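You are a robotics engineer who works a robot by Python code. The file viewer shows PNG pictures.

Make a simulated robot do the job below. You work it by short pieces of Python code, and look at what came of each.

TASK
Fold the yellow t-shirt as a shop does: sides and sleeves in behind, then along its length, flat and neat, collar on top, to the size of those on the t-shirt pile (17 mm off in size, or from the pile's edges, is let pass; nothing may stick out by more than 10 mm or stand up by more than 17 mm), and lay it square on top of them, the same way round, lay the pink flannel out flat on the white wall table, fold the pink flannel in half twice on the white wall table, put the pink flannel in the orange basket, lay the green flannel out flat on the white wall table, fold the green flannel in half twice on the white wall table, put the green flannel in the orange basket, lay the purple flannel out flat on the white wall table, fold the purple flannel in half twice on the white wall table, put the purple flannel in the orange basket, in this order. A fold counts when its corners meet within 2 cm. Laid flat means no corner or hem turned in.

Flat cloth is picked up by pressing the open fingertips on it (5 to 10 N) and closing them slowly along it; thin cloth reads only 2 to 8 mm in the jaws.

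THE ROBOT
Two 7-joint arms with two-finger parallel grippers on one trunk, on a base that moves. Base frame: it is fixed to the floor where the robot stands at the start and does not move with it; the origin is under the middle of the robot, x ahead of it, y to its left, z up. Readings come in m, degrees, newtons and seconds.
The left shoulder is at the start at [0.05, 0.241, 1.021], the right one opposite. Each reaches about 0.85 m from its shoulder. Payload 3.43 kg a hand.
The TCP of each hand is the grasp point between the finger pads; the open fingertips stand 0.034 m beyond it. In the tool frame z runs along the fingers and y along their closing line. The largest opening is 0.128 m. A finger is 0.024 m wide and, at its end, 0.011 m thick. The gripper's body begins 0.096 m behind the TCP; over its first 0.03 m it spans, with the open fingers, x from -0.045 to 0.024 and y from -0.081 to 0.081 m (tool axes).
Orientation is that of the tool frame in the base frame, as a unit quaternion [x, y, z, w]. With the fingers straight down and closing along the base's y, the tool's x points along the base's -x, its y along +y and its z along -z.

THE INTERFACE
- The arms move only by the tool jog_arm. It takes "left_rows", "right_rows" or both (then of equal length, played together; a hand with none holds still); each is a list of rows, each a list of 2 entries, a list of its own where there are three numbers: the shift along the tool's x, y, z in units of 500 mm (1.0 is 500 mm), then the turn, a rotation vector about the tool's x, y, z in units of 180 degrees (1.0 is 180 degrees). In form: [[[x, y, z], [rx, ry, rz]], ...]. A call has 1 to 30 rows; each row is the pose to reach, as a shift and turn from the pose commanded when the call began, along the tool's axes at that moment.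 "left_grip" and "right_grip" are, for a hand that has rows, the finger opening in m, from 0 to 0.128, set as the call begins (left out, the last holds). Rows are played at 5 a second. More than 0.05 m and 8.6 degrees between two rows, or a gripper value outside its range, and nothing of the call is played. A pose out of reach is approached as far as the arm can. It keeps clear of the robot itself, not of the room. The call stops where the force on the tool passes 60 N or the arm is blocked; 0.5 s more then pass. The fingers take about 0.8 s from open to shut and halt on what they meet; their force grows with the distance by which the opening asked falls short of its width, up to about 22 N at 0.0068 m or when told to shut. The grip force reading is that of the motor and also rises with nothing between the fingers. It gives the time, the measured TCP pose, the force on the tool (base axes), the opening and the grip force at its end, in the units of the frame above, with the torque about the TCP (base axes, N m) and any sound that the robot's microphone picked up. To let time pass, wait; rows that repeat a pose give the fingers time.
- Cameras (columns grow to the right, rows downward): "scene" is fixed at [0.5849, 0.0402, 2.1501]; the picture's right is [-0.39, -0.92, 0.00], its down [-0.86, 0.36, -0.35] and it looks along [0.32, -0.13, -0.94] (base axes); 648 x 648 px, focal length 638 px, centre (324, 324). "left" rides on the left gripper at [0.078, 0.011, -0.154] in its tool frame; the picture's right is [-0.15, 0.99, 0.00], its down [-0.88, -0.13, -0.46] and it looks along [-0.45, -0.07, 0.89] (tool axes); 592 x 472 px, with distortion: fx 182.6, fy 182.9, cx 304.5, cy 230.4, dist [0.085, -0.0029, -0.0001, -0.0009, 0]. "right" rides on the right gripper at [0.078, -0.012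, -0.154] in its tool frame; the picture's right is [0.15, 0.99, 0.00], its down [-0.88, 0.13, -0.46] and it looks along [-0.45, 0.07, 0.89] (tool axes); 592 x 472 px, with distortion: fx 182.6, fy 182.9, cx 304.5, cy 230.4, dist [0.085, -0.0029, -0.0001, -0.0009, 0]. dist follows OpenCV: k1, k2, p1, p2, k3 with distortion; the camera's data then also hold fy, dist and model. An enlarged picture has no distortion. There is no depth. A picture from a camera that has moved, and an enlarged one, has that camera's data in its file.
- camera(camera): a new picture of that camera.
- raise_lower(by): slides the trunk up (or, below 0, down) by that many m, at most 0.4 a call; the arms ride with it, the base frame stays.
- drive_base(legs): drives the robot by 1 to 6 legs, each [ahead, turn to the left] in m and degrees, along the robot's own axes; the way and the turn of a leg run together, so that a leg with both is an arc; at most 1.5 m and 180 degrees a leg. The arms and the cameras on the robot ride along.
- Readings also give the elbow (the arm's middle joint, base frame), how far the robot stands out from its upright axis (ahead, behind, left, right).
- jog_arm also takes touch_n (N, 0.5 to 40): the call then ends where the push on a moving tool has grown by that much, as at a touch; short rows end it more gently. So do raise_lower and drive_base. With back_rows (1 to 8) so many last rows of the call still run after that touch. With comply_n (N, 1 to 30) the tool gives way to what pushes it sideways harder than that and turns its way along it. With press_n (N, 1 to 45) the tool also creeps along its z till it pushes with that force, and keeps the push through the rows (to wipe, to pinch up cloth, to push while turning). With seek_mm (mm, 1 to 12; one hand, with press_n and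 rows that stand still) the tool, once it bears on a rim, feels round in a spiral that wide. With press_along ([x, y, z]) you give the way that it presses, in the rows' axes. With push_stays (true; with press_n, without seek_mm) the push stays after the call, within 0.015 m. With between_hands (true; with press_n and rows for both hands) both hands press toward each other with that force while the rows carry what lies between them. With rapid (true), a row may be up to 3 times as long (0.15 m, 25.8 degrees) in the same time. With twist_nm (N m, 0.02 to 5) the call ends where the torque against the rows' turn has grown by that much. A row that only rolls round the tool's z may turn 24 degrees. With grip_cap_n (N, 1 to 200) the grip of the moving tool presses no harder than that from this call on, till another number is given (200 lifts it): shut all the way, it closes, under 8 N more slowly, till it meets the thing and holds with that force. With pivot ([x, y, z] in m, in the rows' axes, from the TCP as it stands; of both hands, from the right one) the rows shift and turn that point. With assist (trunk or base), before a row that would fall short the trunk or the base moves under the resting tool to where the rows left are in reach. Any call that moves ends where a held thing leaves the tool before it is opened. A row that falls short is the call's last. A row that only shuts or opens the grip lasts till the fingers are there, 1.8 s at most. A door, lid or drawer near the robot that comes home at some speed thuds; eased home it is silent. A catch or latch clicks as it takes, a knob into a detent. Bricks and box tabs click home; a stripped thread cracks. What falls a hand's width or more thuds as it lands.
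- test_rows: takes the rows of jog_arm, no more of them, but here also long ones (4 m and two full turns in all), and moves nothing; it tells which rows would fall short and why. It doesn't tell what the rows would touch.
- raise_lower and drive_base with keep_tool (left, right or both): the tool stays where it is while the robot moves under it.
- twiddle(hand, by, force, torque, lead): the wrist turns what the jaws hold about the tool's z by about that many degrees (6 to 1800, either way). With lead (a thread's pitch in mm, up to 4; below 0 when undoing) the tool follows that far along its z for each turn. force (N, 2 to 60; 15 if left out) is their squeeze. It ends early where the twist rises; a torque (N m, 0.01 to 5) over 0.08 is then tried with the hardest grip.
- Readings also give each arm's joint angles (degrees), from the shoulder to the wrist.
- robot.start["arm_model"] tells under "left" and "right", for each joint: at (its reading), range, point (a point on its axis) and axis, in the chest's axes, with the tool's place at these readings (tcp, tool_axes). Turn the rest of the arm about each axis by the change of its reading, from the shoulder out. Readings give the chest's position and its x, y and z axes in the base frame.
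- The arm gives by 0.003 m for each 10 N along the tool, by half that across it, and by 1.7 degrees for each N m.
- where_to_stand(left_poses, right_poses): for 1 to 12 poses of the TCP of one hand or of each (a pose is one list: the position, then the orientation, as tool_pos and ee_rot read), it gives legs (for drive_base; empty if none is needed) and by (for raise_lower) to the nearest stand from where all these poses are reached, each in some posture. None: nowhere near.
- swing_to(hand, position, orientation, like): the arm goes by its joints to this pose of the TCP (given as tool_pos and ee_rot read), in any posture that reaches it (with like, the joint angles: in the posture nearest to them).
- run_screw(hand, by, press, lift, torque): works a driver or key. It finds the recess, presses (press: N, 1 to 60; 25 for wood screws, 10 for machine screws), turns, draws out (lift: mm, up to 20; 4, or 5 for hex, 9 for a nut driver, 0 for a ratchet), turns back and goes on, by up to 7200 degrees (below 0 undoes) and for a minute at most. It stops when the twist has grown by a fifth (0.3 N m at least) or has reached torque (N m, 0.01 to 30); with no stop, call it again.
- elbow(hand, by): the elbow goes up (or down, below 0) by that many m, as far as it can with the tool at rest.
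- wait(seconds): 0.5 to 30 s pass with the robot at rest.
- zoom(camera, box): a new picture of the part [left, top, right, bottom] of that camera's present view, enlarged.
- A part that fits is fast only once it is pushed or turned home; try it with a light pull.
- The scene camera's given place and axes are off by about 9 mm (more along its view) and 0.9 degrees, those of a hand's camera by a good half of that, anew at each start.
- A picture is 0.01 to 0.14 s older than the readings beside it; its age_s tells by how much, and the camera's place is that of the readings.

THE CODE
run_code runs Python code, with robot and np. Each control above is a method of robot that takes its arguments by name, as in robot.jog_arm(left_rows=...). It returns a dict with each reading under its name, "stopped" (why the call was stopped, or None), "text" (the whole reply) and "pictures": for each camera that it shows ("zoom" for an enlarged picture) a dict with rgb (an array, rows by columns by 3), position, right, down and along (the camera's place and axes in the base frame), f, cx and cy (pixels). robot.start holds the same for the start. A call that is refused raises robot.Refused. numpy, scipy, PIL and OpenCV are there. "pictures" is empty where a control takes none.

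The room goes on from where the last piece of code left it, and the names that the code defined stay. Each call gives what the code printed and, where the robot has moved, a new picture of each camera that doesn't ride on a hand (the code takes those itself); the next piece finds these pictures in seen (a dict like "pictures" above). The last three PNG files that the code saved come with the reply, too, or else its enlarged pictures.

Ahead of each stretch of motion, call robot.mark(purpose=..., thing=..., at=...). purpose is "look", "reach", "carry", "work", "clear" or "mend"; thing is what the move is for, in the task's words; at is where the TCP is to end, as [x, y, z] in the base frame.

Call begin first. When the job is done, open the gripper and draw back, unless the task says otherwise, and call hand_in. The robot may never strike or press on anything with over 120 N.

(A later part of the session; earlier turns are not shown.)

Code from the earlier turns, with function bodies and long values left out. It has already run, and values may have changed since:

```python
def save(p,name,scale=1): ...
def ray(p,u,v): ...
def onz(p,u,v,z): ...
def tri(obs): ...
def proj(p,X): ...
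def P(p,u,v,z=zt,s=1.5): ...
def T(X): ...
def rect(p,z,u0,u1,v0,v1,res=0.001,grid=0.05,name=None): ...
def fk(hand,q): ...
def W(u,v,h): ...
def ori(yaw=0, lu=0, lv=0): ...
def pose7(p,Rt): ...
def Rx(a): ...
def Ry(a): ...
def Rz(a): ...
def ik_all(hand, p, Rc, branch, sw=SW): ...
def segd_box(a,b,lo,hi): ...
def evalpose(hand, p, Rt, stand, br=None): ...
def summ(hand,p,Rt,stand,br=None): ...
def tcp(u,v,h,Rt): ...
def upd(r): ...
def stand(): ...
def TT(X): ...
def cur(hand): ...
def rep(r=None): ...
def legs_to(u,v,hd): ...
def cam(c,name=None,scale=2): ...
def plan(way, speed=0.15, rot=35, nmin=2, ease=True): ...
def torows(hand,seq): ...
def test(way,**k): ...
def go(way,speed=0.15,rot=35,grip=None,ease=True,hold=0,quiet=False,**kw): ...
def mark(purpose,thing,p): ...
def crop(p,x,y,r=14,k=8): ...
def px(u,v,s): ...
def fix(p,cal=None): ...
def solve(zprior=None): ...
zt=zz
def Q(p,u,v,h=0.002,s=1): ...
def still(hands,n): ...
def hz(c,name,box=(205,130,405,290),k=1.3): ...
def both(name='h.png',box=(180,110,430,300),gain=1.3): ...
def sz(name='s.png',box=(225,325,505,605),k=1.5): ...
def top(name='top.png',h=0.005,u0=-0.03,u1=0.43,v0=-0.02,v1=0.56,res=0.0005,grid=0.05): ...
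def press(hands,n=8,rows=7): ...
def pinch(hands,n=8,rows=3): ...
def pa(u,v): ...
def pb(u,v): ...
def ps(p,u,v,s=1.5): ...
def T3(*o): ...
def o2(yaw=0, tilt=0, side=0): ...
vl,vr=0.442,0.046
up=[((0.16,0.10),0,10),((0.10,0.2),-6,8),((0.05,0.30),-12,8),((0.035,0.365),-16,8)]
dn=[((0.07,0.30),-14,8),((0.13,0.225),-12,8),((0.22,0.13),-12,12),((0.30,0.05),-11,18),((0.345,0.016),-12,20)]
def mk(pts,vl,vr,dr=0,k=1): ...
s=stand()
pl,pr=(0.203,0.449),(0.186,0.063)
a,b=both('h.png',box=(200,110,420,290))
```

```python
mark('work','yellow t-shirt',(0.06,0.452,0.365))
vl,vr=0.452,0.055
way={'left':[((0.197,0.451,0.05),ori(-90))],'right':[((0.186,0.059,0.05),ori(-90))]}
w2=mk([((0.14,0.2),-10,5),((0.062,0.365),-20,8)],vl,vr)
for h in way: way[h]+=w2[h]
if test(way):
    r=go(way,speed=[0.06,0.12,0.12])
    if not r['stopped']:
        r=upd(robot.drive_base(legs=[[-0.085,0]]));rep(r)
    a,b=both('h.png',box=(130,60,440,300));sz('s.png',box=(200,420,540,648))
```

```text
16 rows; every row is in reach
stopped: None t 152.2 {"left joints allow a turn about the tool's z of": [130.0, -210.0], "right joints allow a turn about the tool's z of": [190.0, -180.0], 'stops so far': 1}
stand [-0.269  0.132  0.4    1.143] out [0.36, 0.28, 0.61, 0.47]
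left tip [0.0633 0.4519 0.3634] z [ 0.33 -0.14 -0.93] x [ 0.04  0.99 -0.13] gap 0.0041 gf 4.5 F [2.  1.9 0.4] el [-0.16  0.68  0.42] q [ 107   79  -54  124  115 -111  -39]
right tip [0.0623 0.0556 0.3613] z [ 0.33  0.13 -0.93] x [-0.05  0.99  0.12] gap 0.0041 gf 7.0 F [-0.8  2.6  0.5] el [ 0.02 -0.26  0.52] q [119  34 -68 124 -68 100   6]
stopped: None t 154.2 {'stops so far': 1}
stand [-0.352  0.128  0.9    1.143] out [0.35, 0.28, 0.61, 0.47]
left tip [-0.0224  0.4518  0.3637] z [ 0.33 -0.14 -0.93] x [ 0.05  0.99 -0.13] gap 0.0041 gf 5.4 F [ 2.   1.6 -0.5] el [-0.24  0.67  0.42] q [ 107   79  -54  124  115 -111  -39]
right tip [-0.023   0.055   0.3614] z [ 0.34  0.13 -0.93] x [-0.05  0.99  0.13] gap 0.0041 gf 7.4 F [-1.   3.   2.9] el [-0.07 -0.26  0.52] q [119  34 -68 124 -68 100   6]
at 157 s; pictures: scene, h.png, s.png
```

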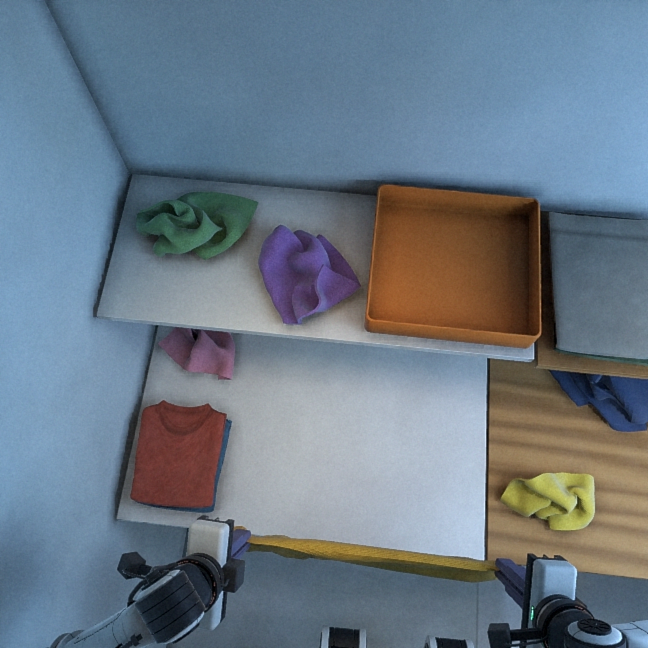

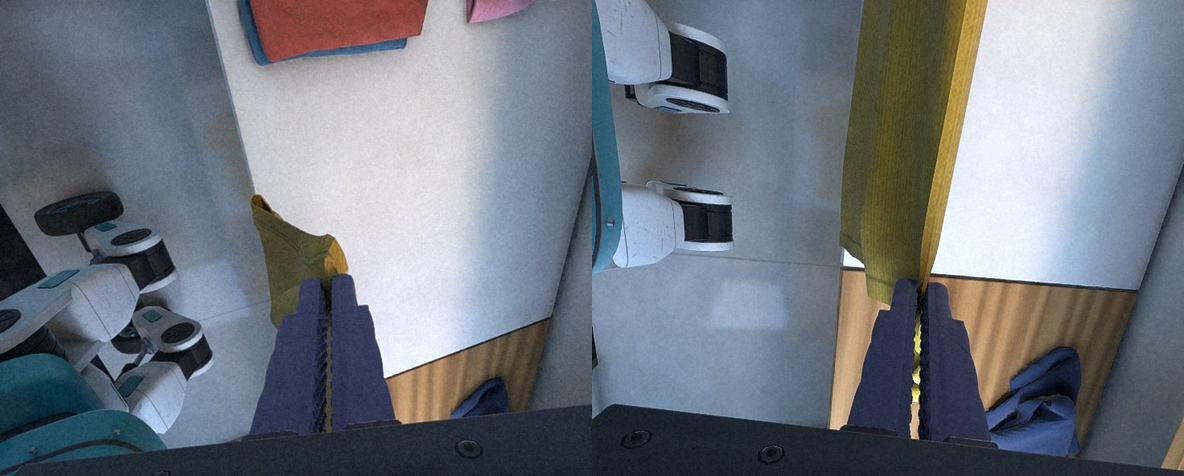

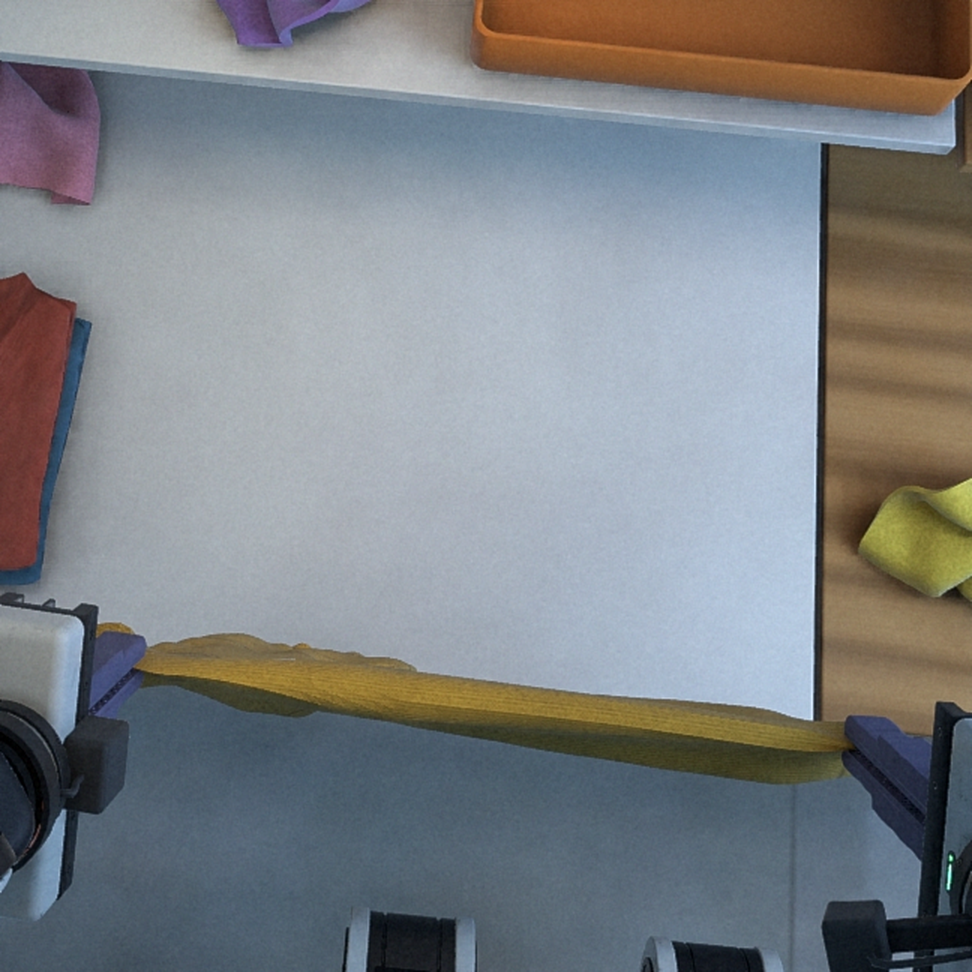

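```python
mark('work','yellow t-shirt',(0.255,0.452,0.17))
vl,vr=0.453,0.055
pts=[((-0.03,0.31),-16,8),((-0.015,0.235),-10,8),((0.06,0.205),-8,8),((0.17,0.19),-16,8),((0.25,0.17),-26,8)]
way=mk(pts,vl,vr)
s=stand()
for h,w in way.items():
    for p,Rm in (w[0],w[1],w[-1]): print(summ(h,tcp(*p,Rm),Rm,s))
if test(way):
    go(way,speed=0.08)
    a,b=both('h.png',box=(100,60,440,320));tp,_=top()
```

```text
sw 59..72 q@59 [  65   80  -19  129  111 -111  -39] el [-0.25  0.67  0.38] wall(min sw) 0.04 wall 0.04 shelf 0.42
sw 59..84 q@59 [  40   72   -7  130   99 -113  -42] el [-0.23  0.67  0.32] wall(min sw) 0.04 wall 0.04 shelf 0.36
sw -51..123 q@59 [ 61  50 -42  91  66 -87 -65] el [-0.12  0.6   0.3 ] wall(min sw) 0.43 wall 0.11 shelf 0.14
sw 78..144 q@78 [ 99  29 -55 130 -76 110  13] el [-0.02 -0.24  0.44] wall(min sw) 0.95 wall 0.95 shelf 0.30
sw 69..150 q@69 [ 82  29 -56 130 -88 111   8] el [-0.02 -0.24  0.36] wall(min sw) 0.95 wall 0.95 shelf 0.28
sw 18..147 q@59 [  70   23  -57   92 -127   93  -35] el [-0.02 -0.21  0.3 ] wall(min sw) 0.81 wall 0.92 shelf 0.14
16 rows; every row is in reach
stopped: None t 163.3 {"left joints allow a turn about the tool's z of": [110.0, -230.0], "right joints allow a turn about the tool's z of": [230.0, -150.0], 'stops so far': 1}
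stand [-0.353  0.128  0.9    1.144] out [0.62, 0.28, 0.56, 0.44]
left tip [0.2505 0.4531 0.1698] z [ 0.43 -0.14 -0.89] x [ 0.06  0.99 -0.13] gap 0.0041 gf 5.0 F [0.1 1.8 2.5] el [-0.13  0.63  0.37] q [ 82  58 -74  91  80 -73 -61]
right tip [0.2498 0.0553 0.1697] z [ 0.43  0.14 -0.89] x [-0.06  0.99  0.13] gap 0.0041 gf 7.7 F [-1.4  2.3  1.1] el [-0.02 -0.24  0.39] q [  92   30  -88   92 -108   74  -26]
at 164 s; pictures: scene, h.png, top.png
```

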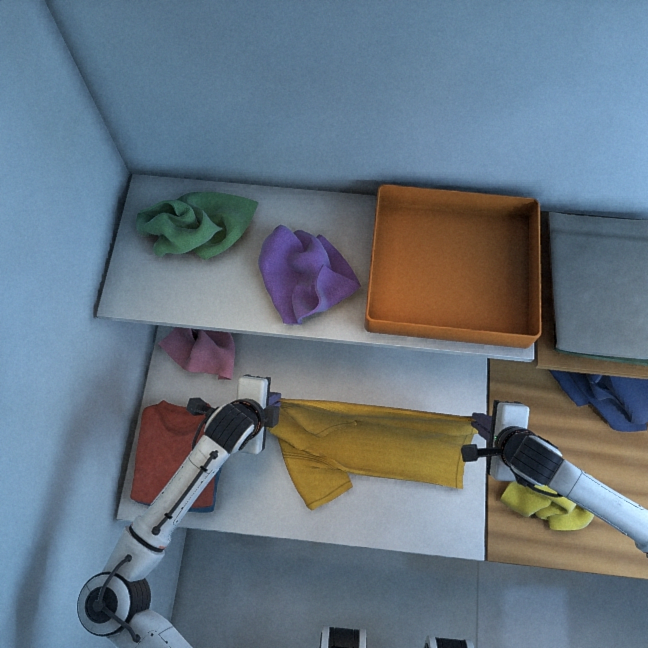

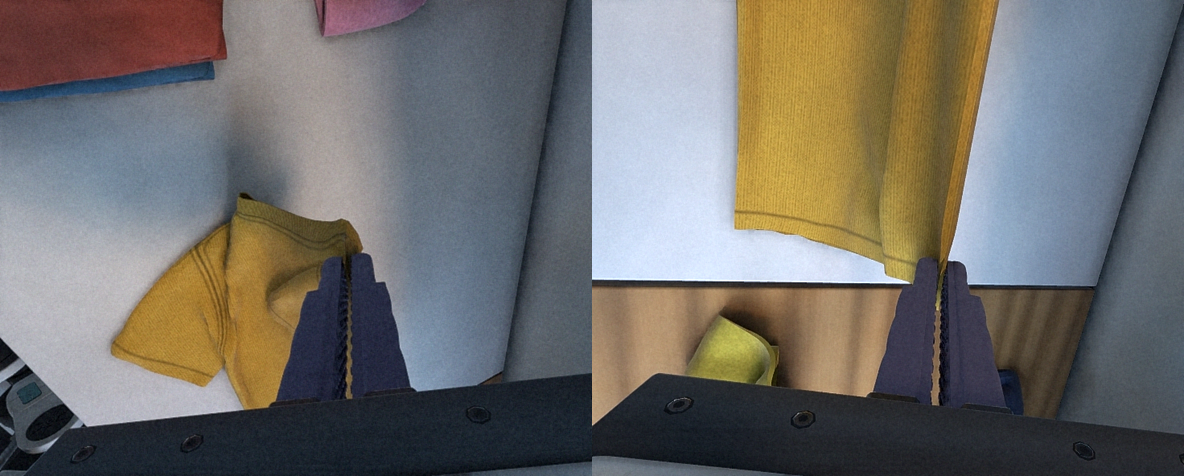

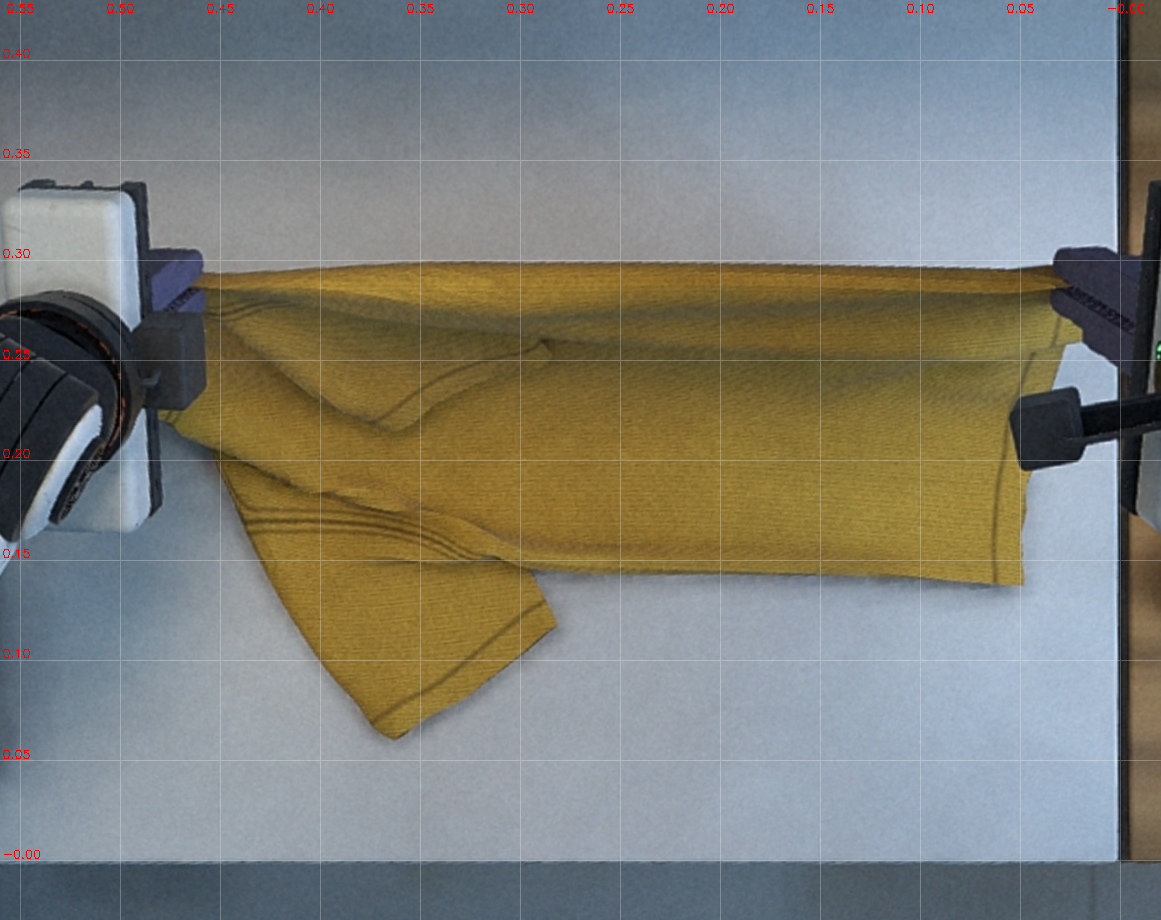

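```python
q1=sz('s1.png',box=(255,390,385,520),k=1.5)
a=hz('left','a.png',box=(150,140,330,290),k=1.6)
b=hz('right','b.png',box=(170,100,350,245),k=1.6)
```

```text
at 164 s; pictures: s1.png, a.png, b.png
```

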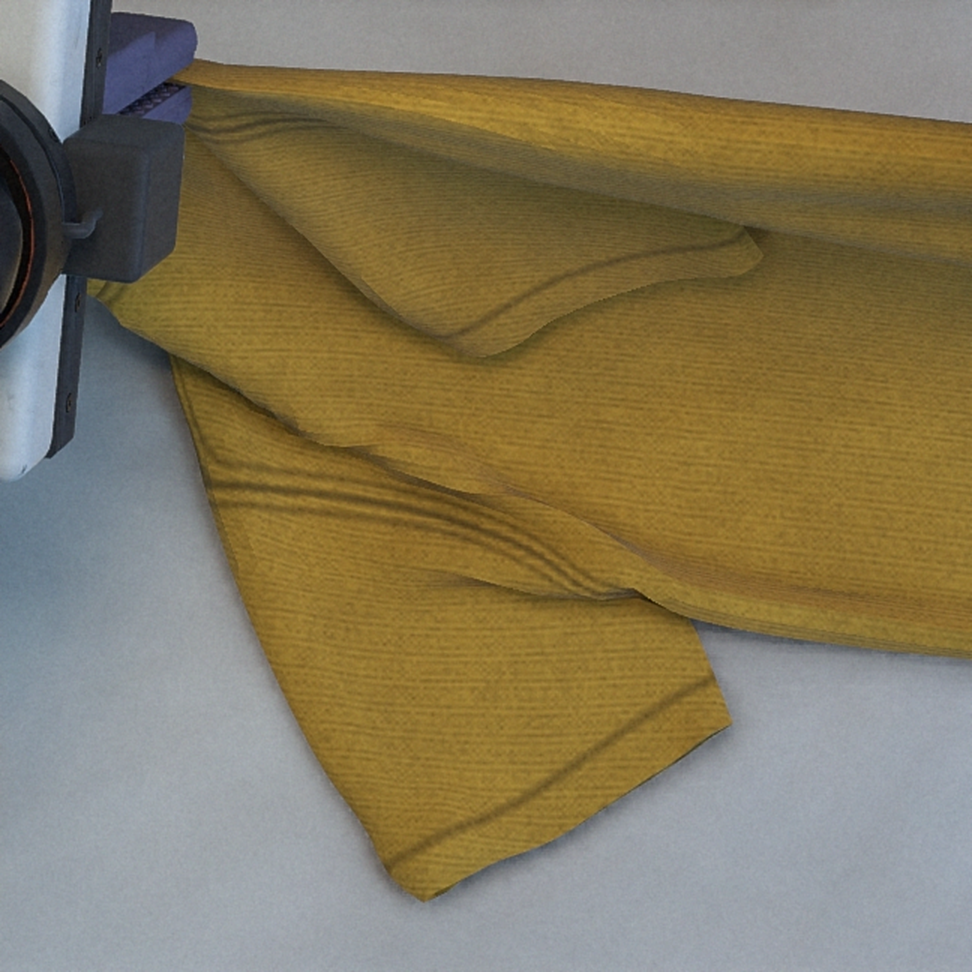

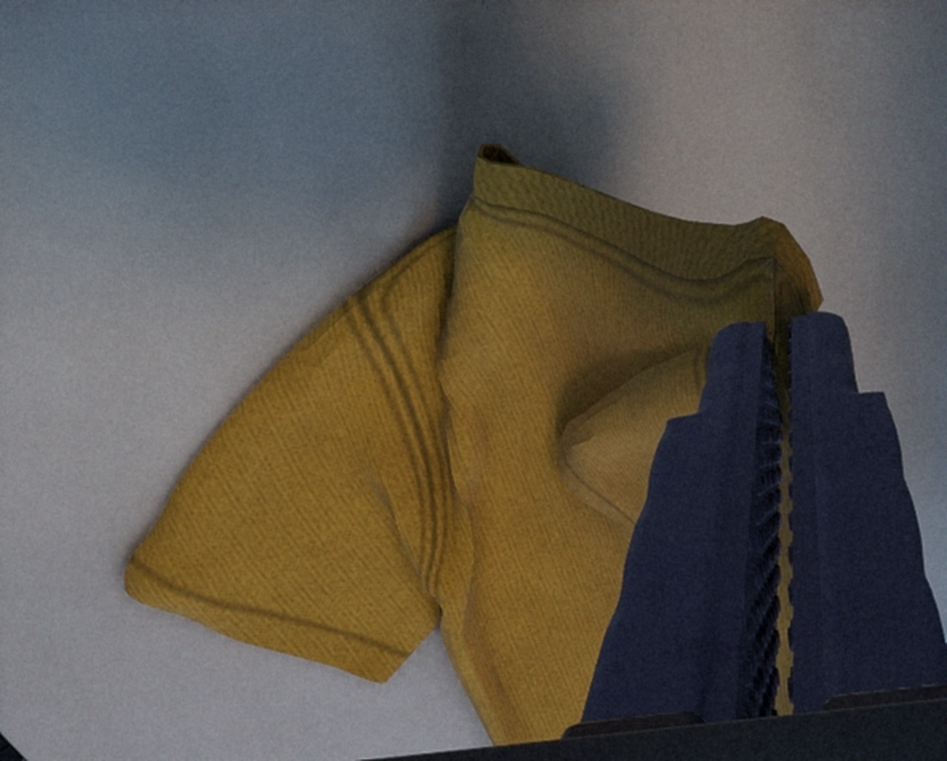

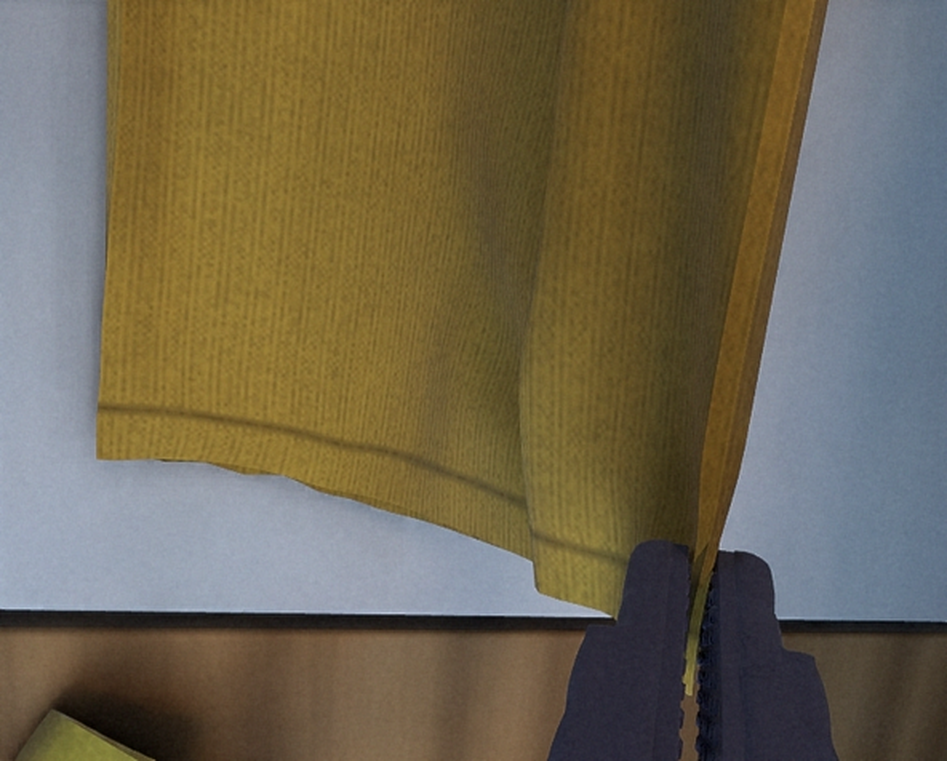

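```python
mark('work','yellow t-shirt',(0.098,0.453,0.03))
pts=[((0.228,0.158),-24,8),((0.20,0.13),-24,8),((0.16,0.09),-24,8),((0.125,0.055),-24,8),((0.098,0.031),-24,8)]
way=mk(pts,vl,vr)
if test(way):
    go(way,speed=0.06)
    a,b=both('h.png',box=(200,60,510,300));tp,_=top()
```

```text
9 rows; every row is in reach
stopped: None t 168.1 {"left joints allow a turn about the tool's z of": [130.0, -210.0], "right joints allow a turn about the tool's z of": [210.0, -210.0], 'stops so far': 1}
stand [-0.353  0.128  0.9    1.144] out [0.47, 0.28, 0.6, 0.47]
left tip [0.0976 0.4525 0.0308] z [ 0.4  -0.13 -0.91] x [ 0.05  0.99 -0.12] gap 0.0041 gf 5.5 F [2.9 1.2 1.7] el [-0.24  0.67  0.35] q [ 61  78 -81 121  62 -54 -43]
right tip [0.0988 0.0549 0.0304] z [ 0.41  0.13 -0.9 ] x [-0.05  0.99  0.12] gap 0.0041 gf 7.3 F [-0.2  3.   0.3] el [-0.04 -0.28  0.33] q [  78   37  -99  121 -132   73    1]
at 168 s; pictures: scene, h.png, top.png
```

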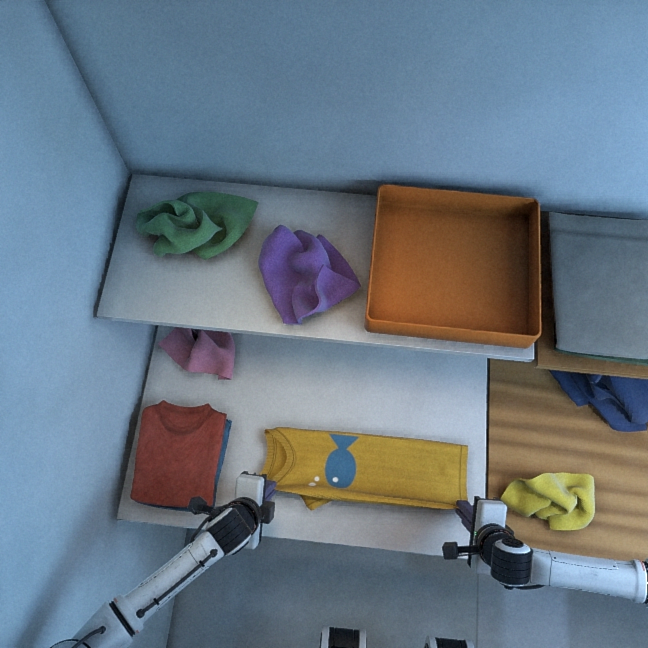

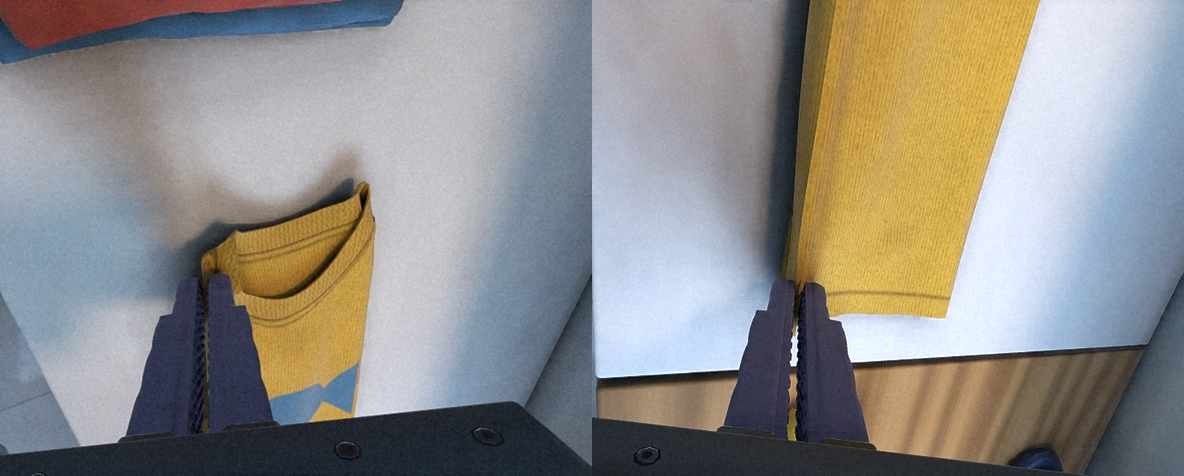

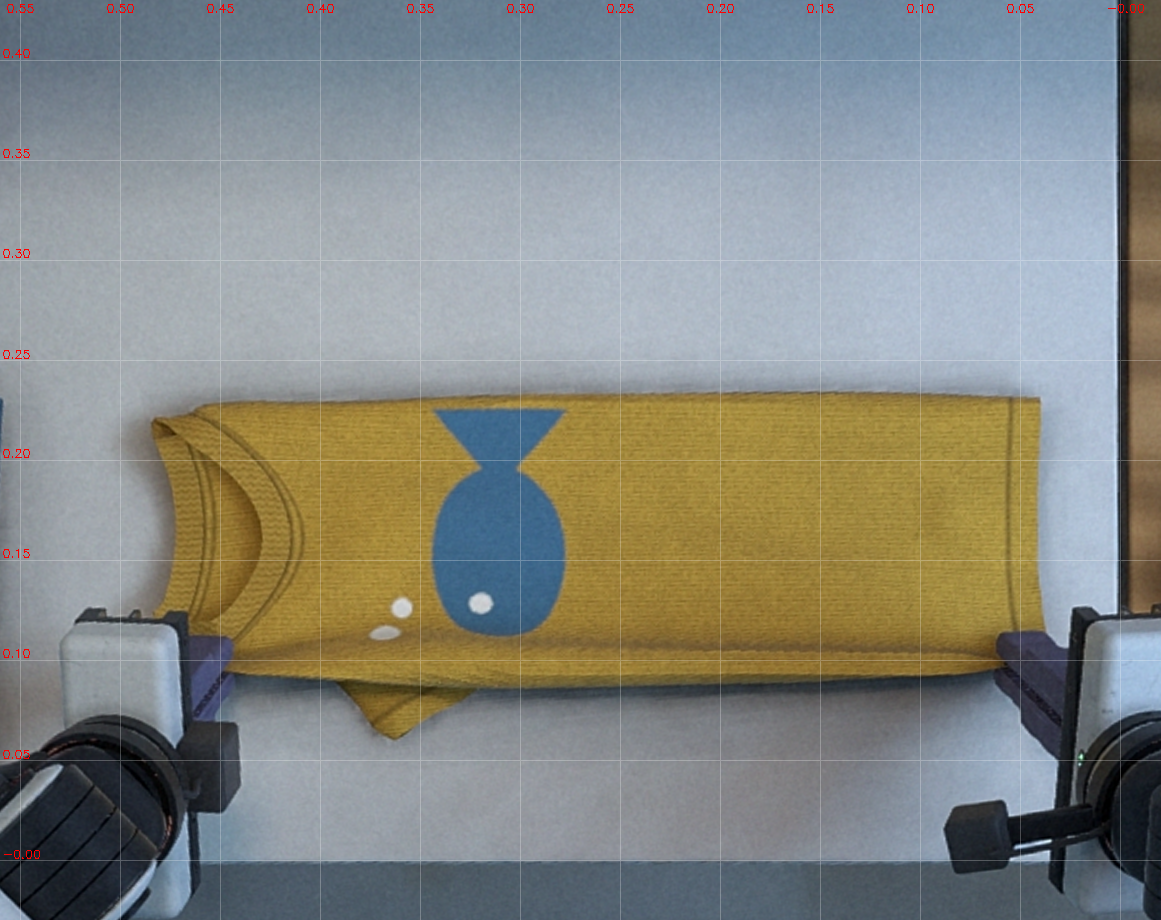

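```python
mark('work','yellow t-shirt',(0.055,0.453,0.02))
pts=[((0.092,0.06),-22,8),((0.075,0.065),-20,8),((0.060,0.045),-20,8),((0.055,0.022),-20,8)]
way=mk(pts,vl,vr,0.002)
if test(way):
    go(way,speed=0.04)
    a,b=both('h.png',box=(200,60,510,300));tp,_=top()
```

```text
6 rows; every row is in reach
stopped: None t 172.2 {"left joints allow a turn about the tool's z of": [130.0, -210.0], "right joints allow a turn about the tool's z of": [210.0, -210.0], 'stops so far': 1}
stand [-0.353  0.128  0.9    1.143] out [0.43, 0.28, 0.61, 0.48]
left tip [0.0552 0.4534 0.0217] z [ 0.34 -0.14 -0.93] x [ 0.05  0.99 -0.13] gap 0.0041 gf 4.4 F [2.2 1.6 1.8] el [-0.26  0.68  0.36] q [ 59  82 -81 126  64 -55 -43]
right tip [0.0578 0.055  0.0217] z [ 0.34  0.14 -0.93] x [-0.04  0.99  0.13] gap 0.0041 gf 7.4 F [-1.5  1.3  0.5] el [-0.05 -0.28  0.32] q [  77   37 -100  126 -130   75    5]
at 172 s; pictures: scene, h.png, top.png
```

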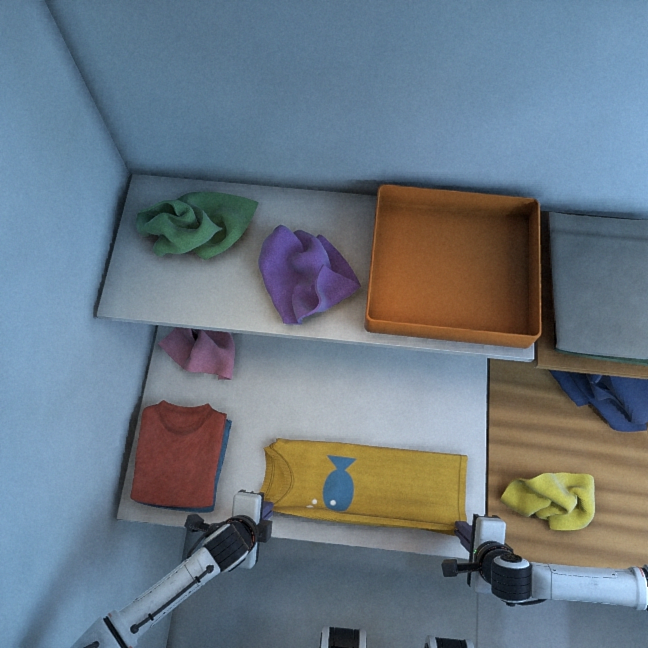

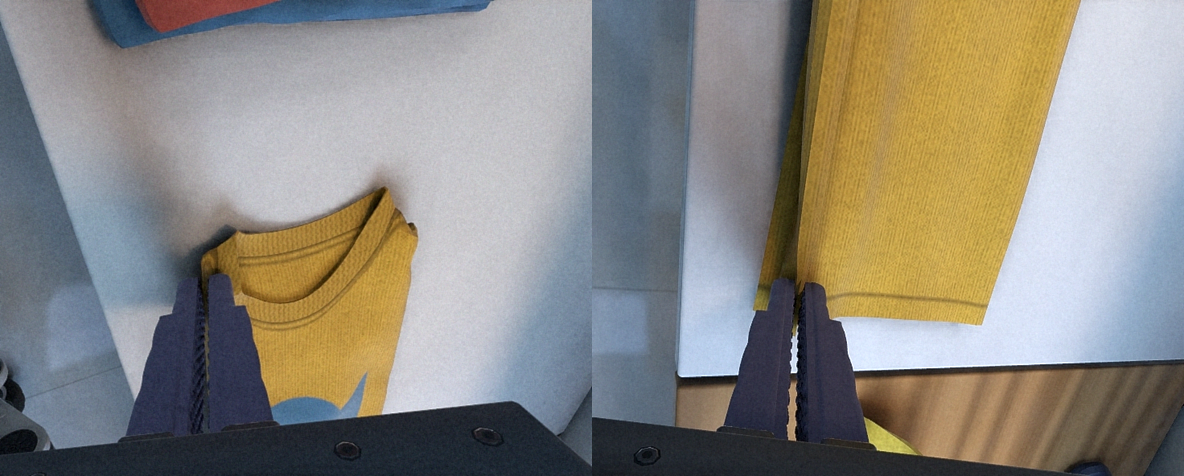

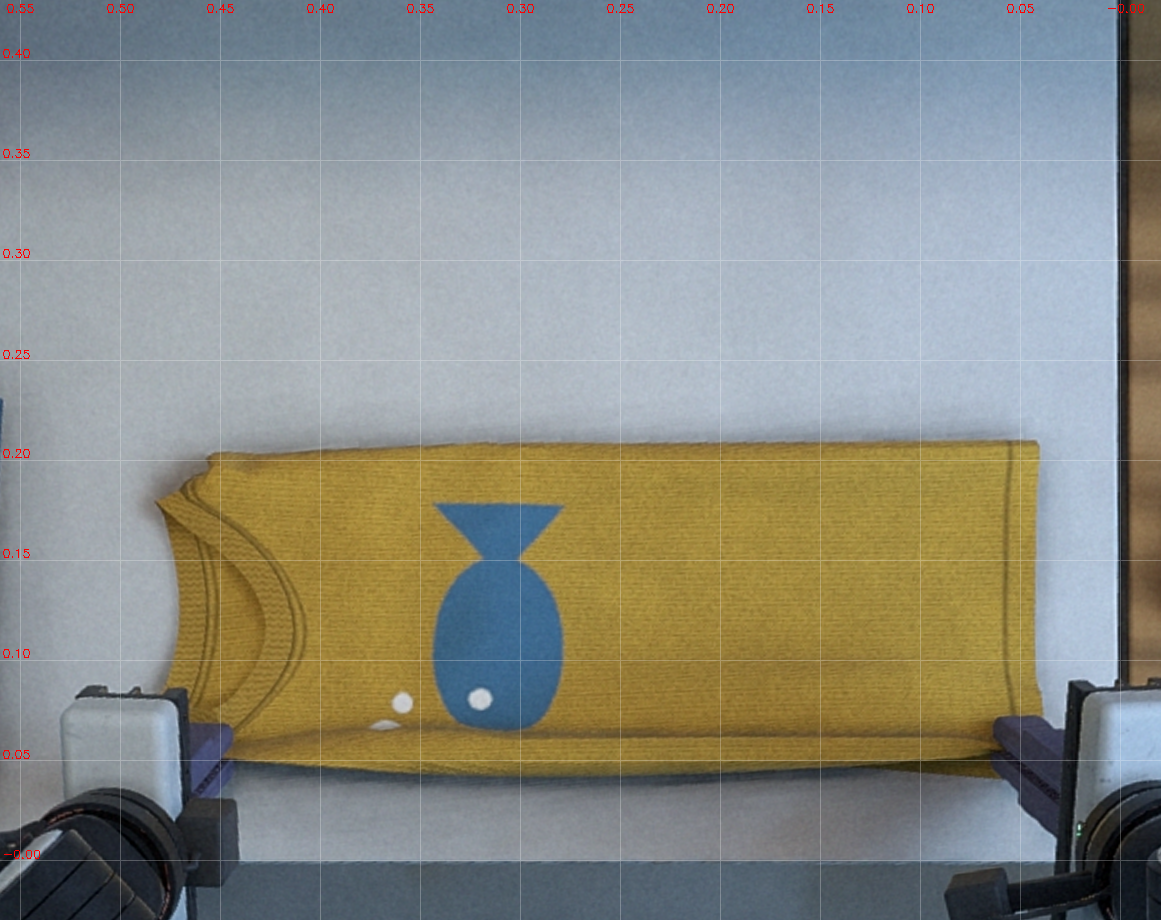

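```python
mark('mend','yellow t-shirt',(0.053,0.453,0.018))
r=go(mk([((0.08,0.046),-18,8),((0.108,0.072),-12,8)],vl,vr,0.002),speed=0.06,quiet=True)
both('h0.png',box=(200,60,510,300))
go(mk([((0.092,0.052),-12,8),((0.072,0.032),-14,8),((0.053,0.019),-16,8)],vl,vr,0.003),speed=0.04)
a,b=both('h.png',box=(200,60,510,300));tp,_=top()
```

```text
stopped: None t 177.5 {"left joints allow a turn about the tool's z of": [120.0, -220.0], "right joints allow a turn about the tool's z of": [220.0, -200.0], 'stops so far': 1}
stand [-0.353  0.128  0.9    1.143] out [0.44, 0.28, 0.61, 0.48]
left tip [0.0529 0.4527 0.019 ] z [ 0.27 -0.14 -0.95] x [ 0.04  0.99 -0.13] gap 0.0041 gf 5.1 F [2.1 2.  2.3] el [-0.24  0.67  0.35] q [ 63  80 -83 122  70 -59 -46]
right tip [0.056  0.0548 0.0192] z [ 0.27  0.14 -0.95] x [-0.04  0.99  0.13] gap 0.0041 gf 6.9 F [-0.9  4.5  0.1] el [-0.04 -0.28  0.33] q [  78   37  -99  123 -124   73    1]
at 177 s; pictures: scene, h0.png, h.png, top.png
```

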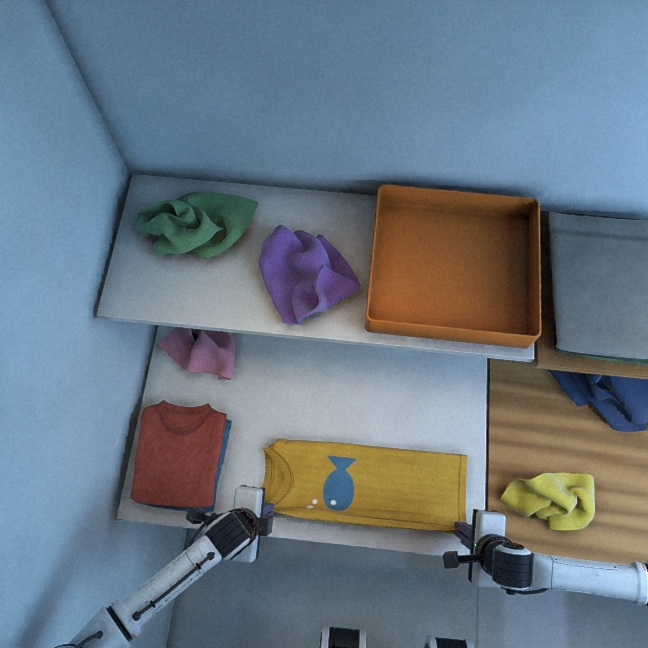

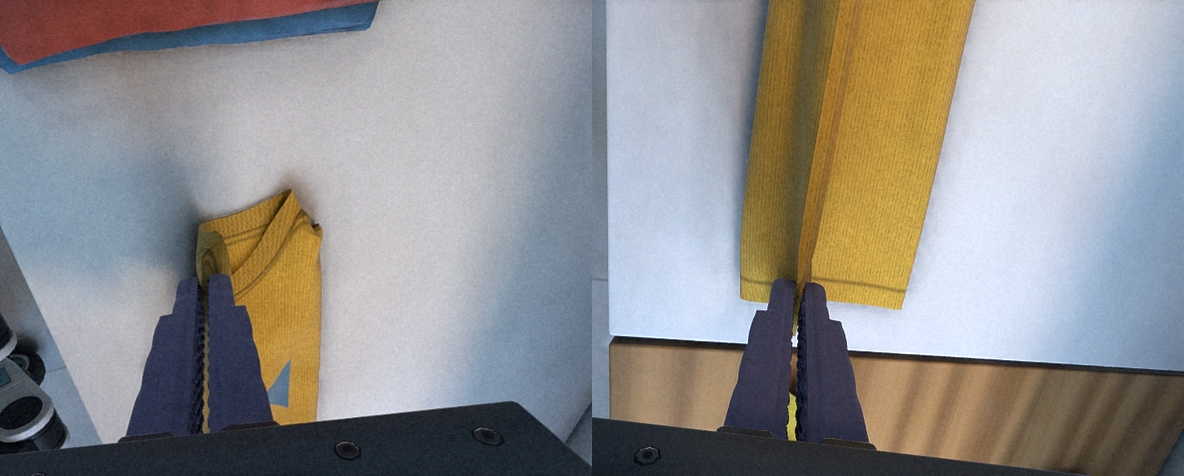

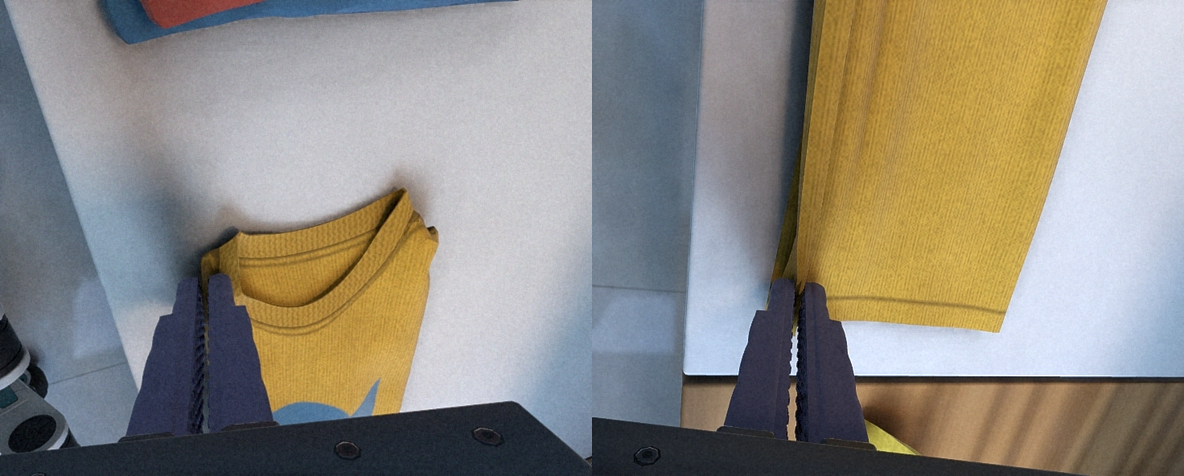

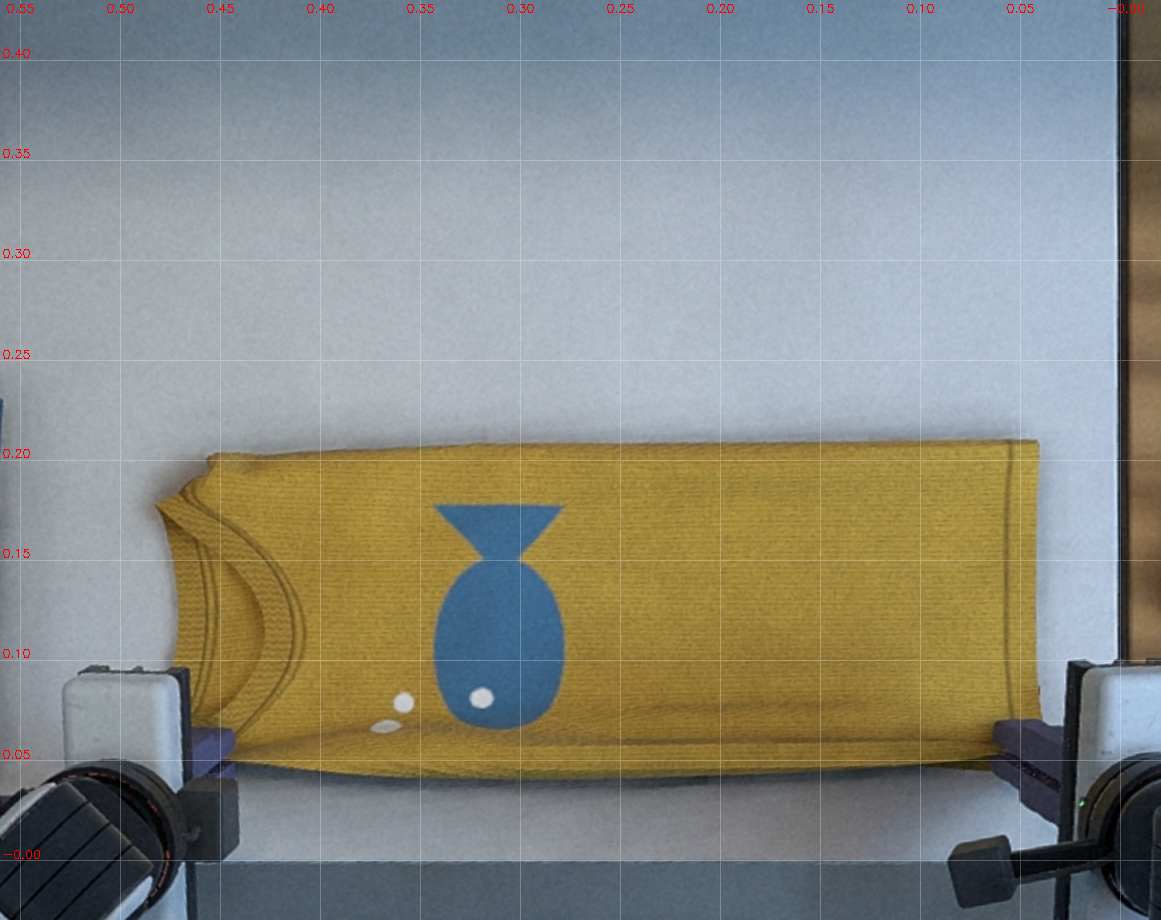

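```python
mark('clear','yellow t-shirt',(0.04,0.46,0.07))
go(mk([((0.042,0.021),-16,8)],vl,vr,0.003),speed=0.014,grip={'left':0.04,'right':0.04},quiet=True)
go({'left':[((0.036,0.458,0.05),ori(-90,-14,8)),((0.04,0.44,0.08),ori(-80,-8,8))],'right':[((0.039,0.05,0.05),ori(-90,-14,-8)),((0.08,0.06,0.08),ori(-100,-8,-8))]},speed=0.08)
cam('left','l.png');cam('right','r.png');tp,_=top(u1=0.3,res=0.00045,grid=0.02)
```

```text
stopped: None t 182.0 {"left joints allow a turn about the tool's z of": [130.0, -200.0], "right joints allow a turn about the tool's z of": [190.0, -170.0], 'stops so far': 1}
stand [-0.353  0.128  0.9    1.143] out [0.48, 0.28, 0.6, 0.46]
left tip [0.0402 0.44   0.0794] z [ 0.14 -0.13 -0.98] x [-0.15  0.98 -0.15] gap 0.0401 gf 0.1 F [1.5 3.5 1.8] el [-0.23  0.67  0.36] q [ 70  77 -76 122  83 -76 -36]
right tip [0.0802 0.0602 0.0807] z [ 0.14  0.14 -0.98] x [0.15 0.97 0.16] gap 0.0401 gf 0.1 F [-1.8  0.3  0.4] el [-0.03 -0.27  0.36] q [  84   35  -91  113 -102   78   -1]
at 182 s; pictures: scene, l.png, r.png, top.png
```

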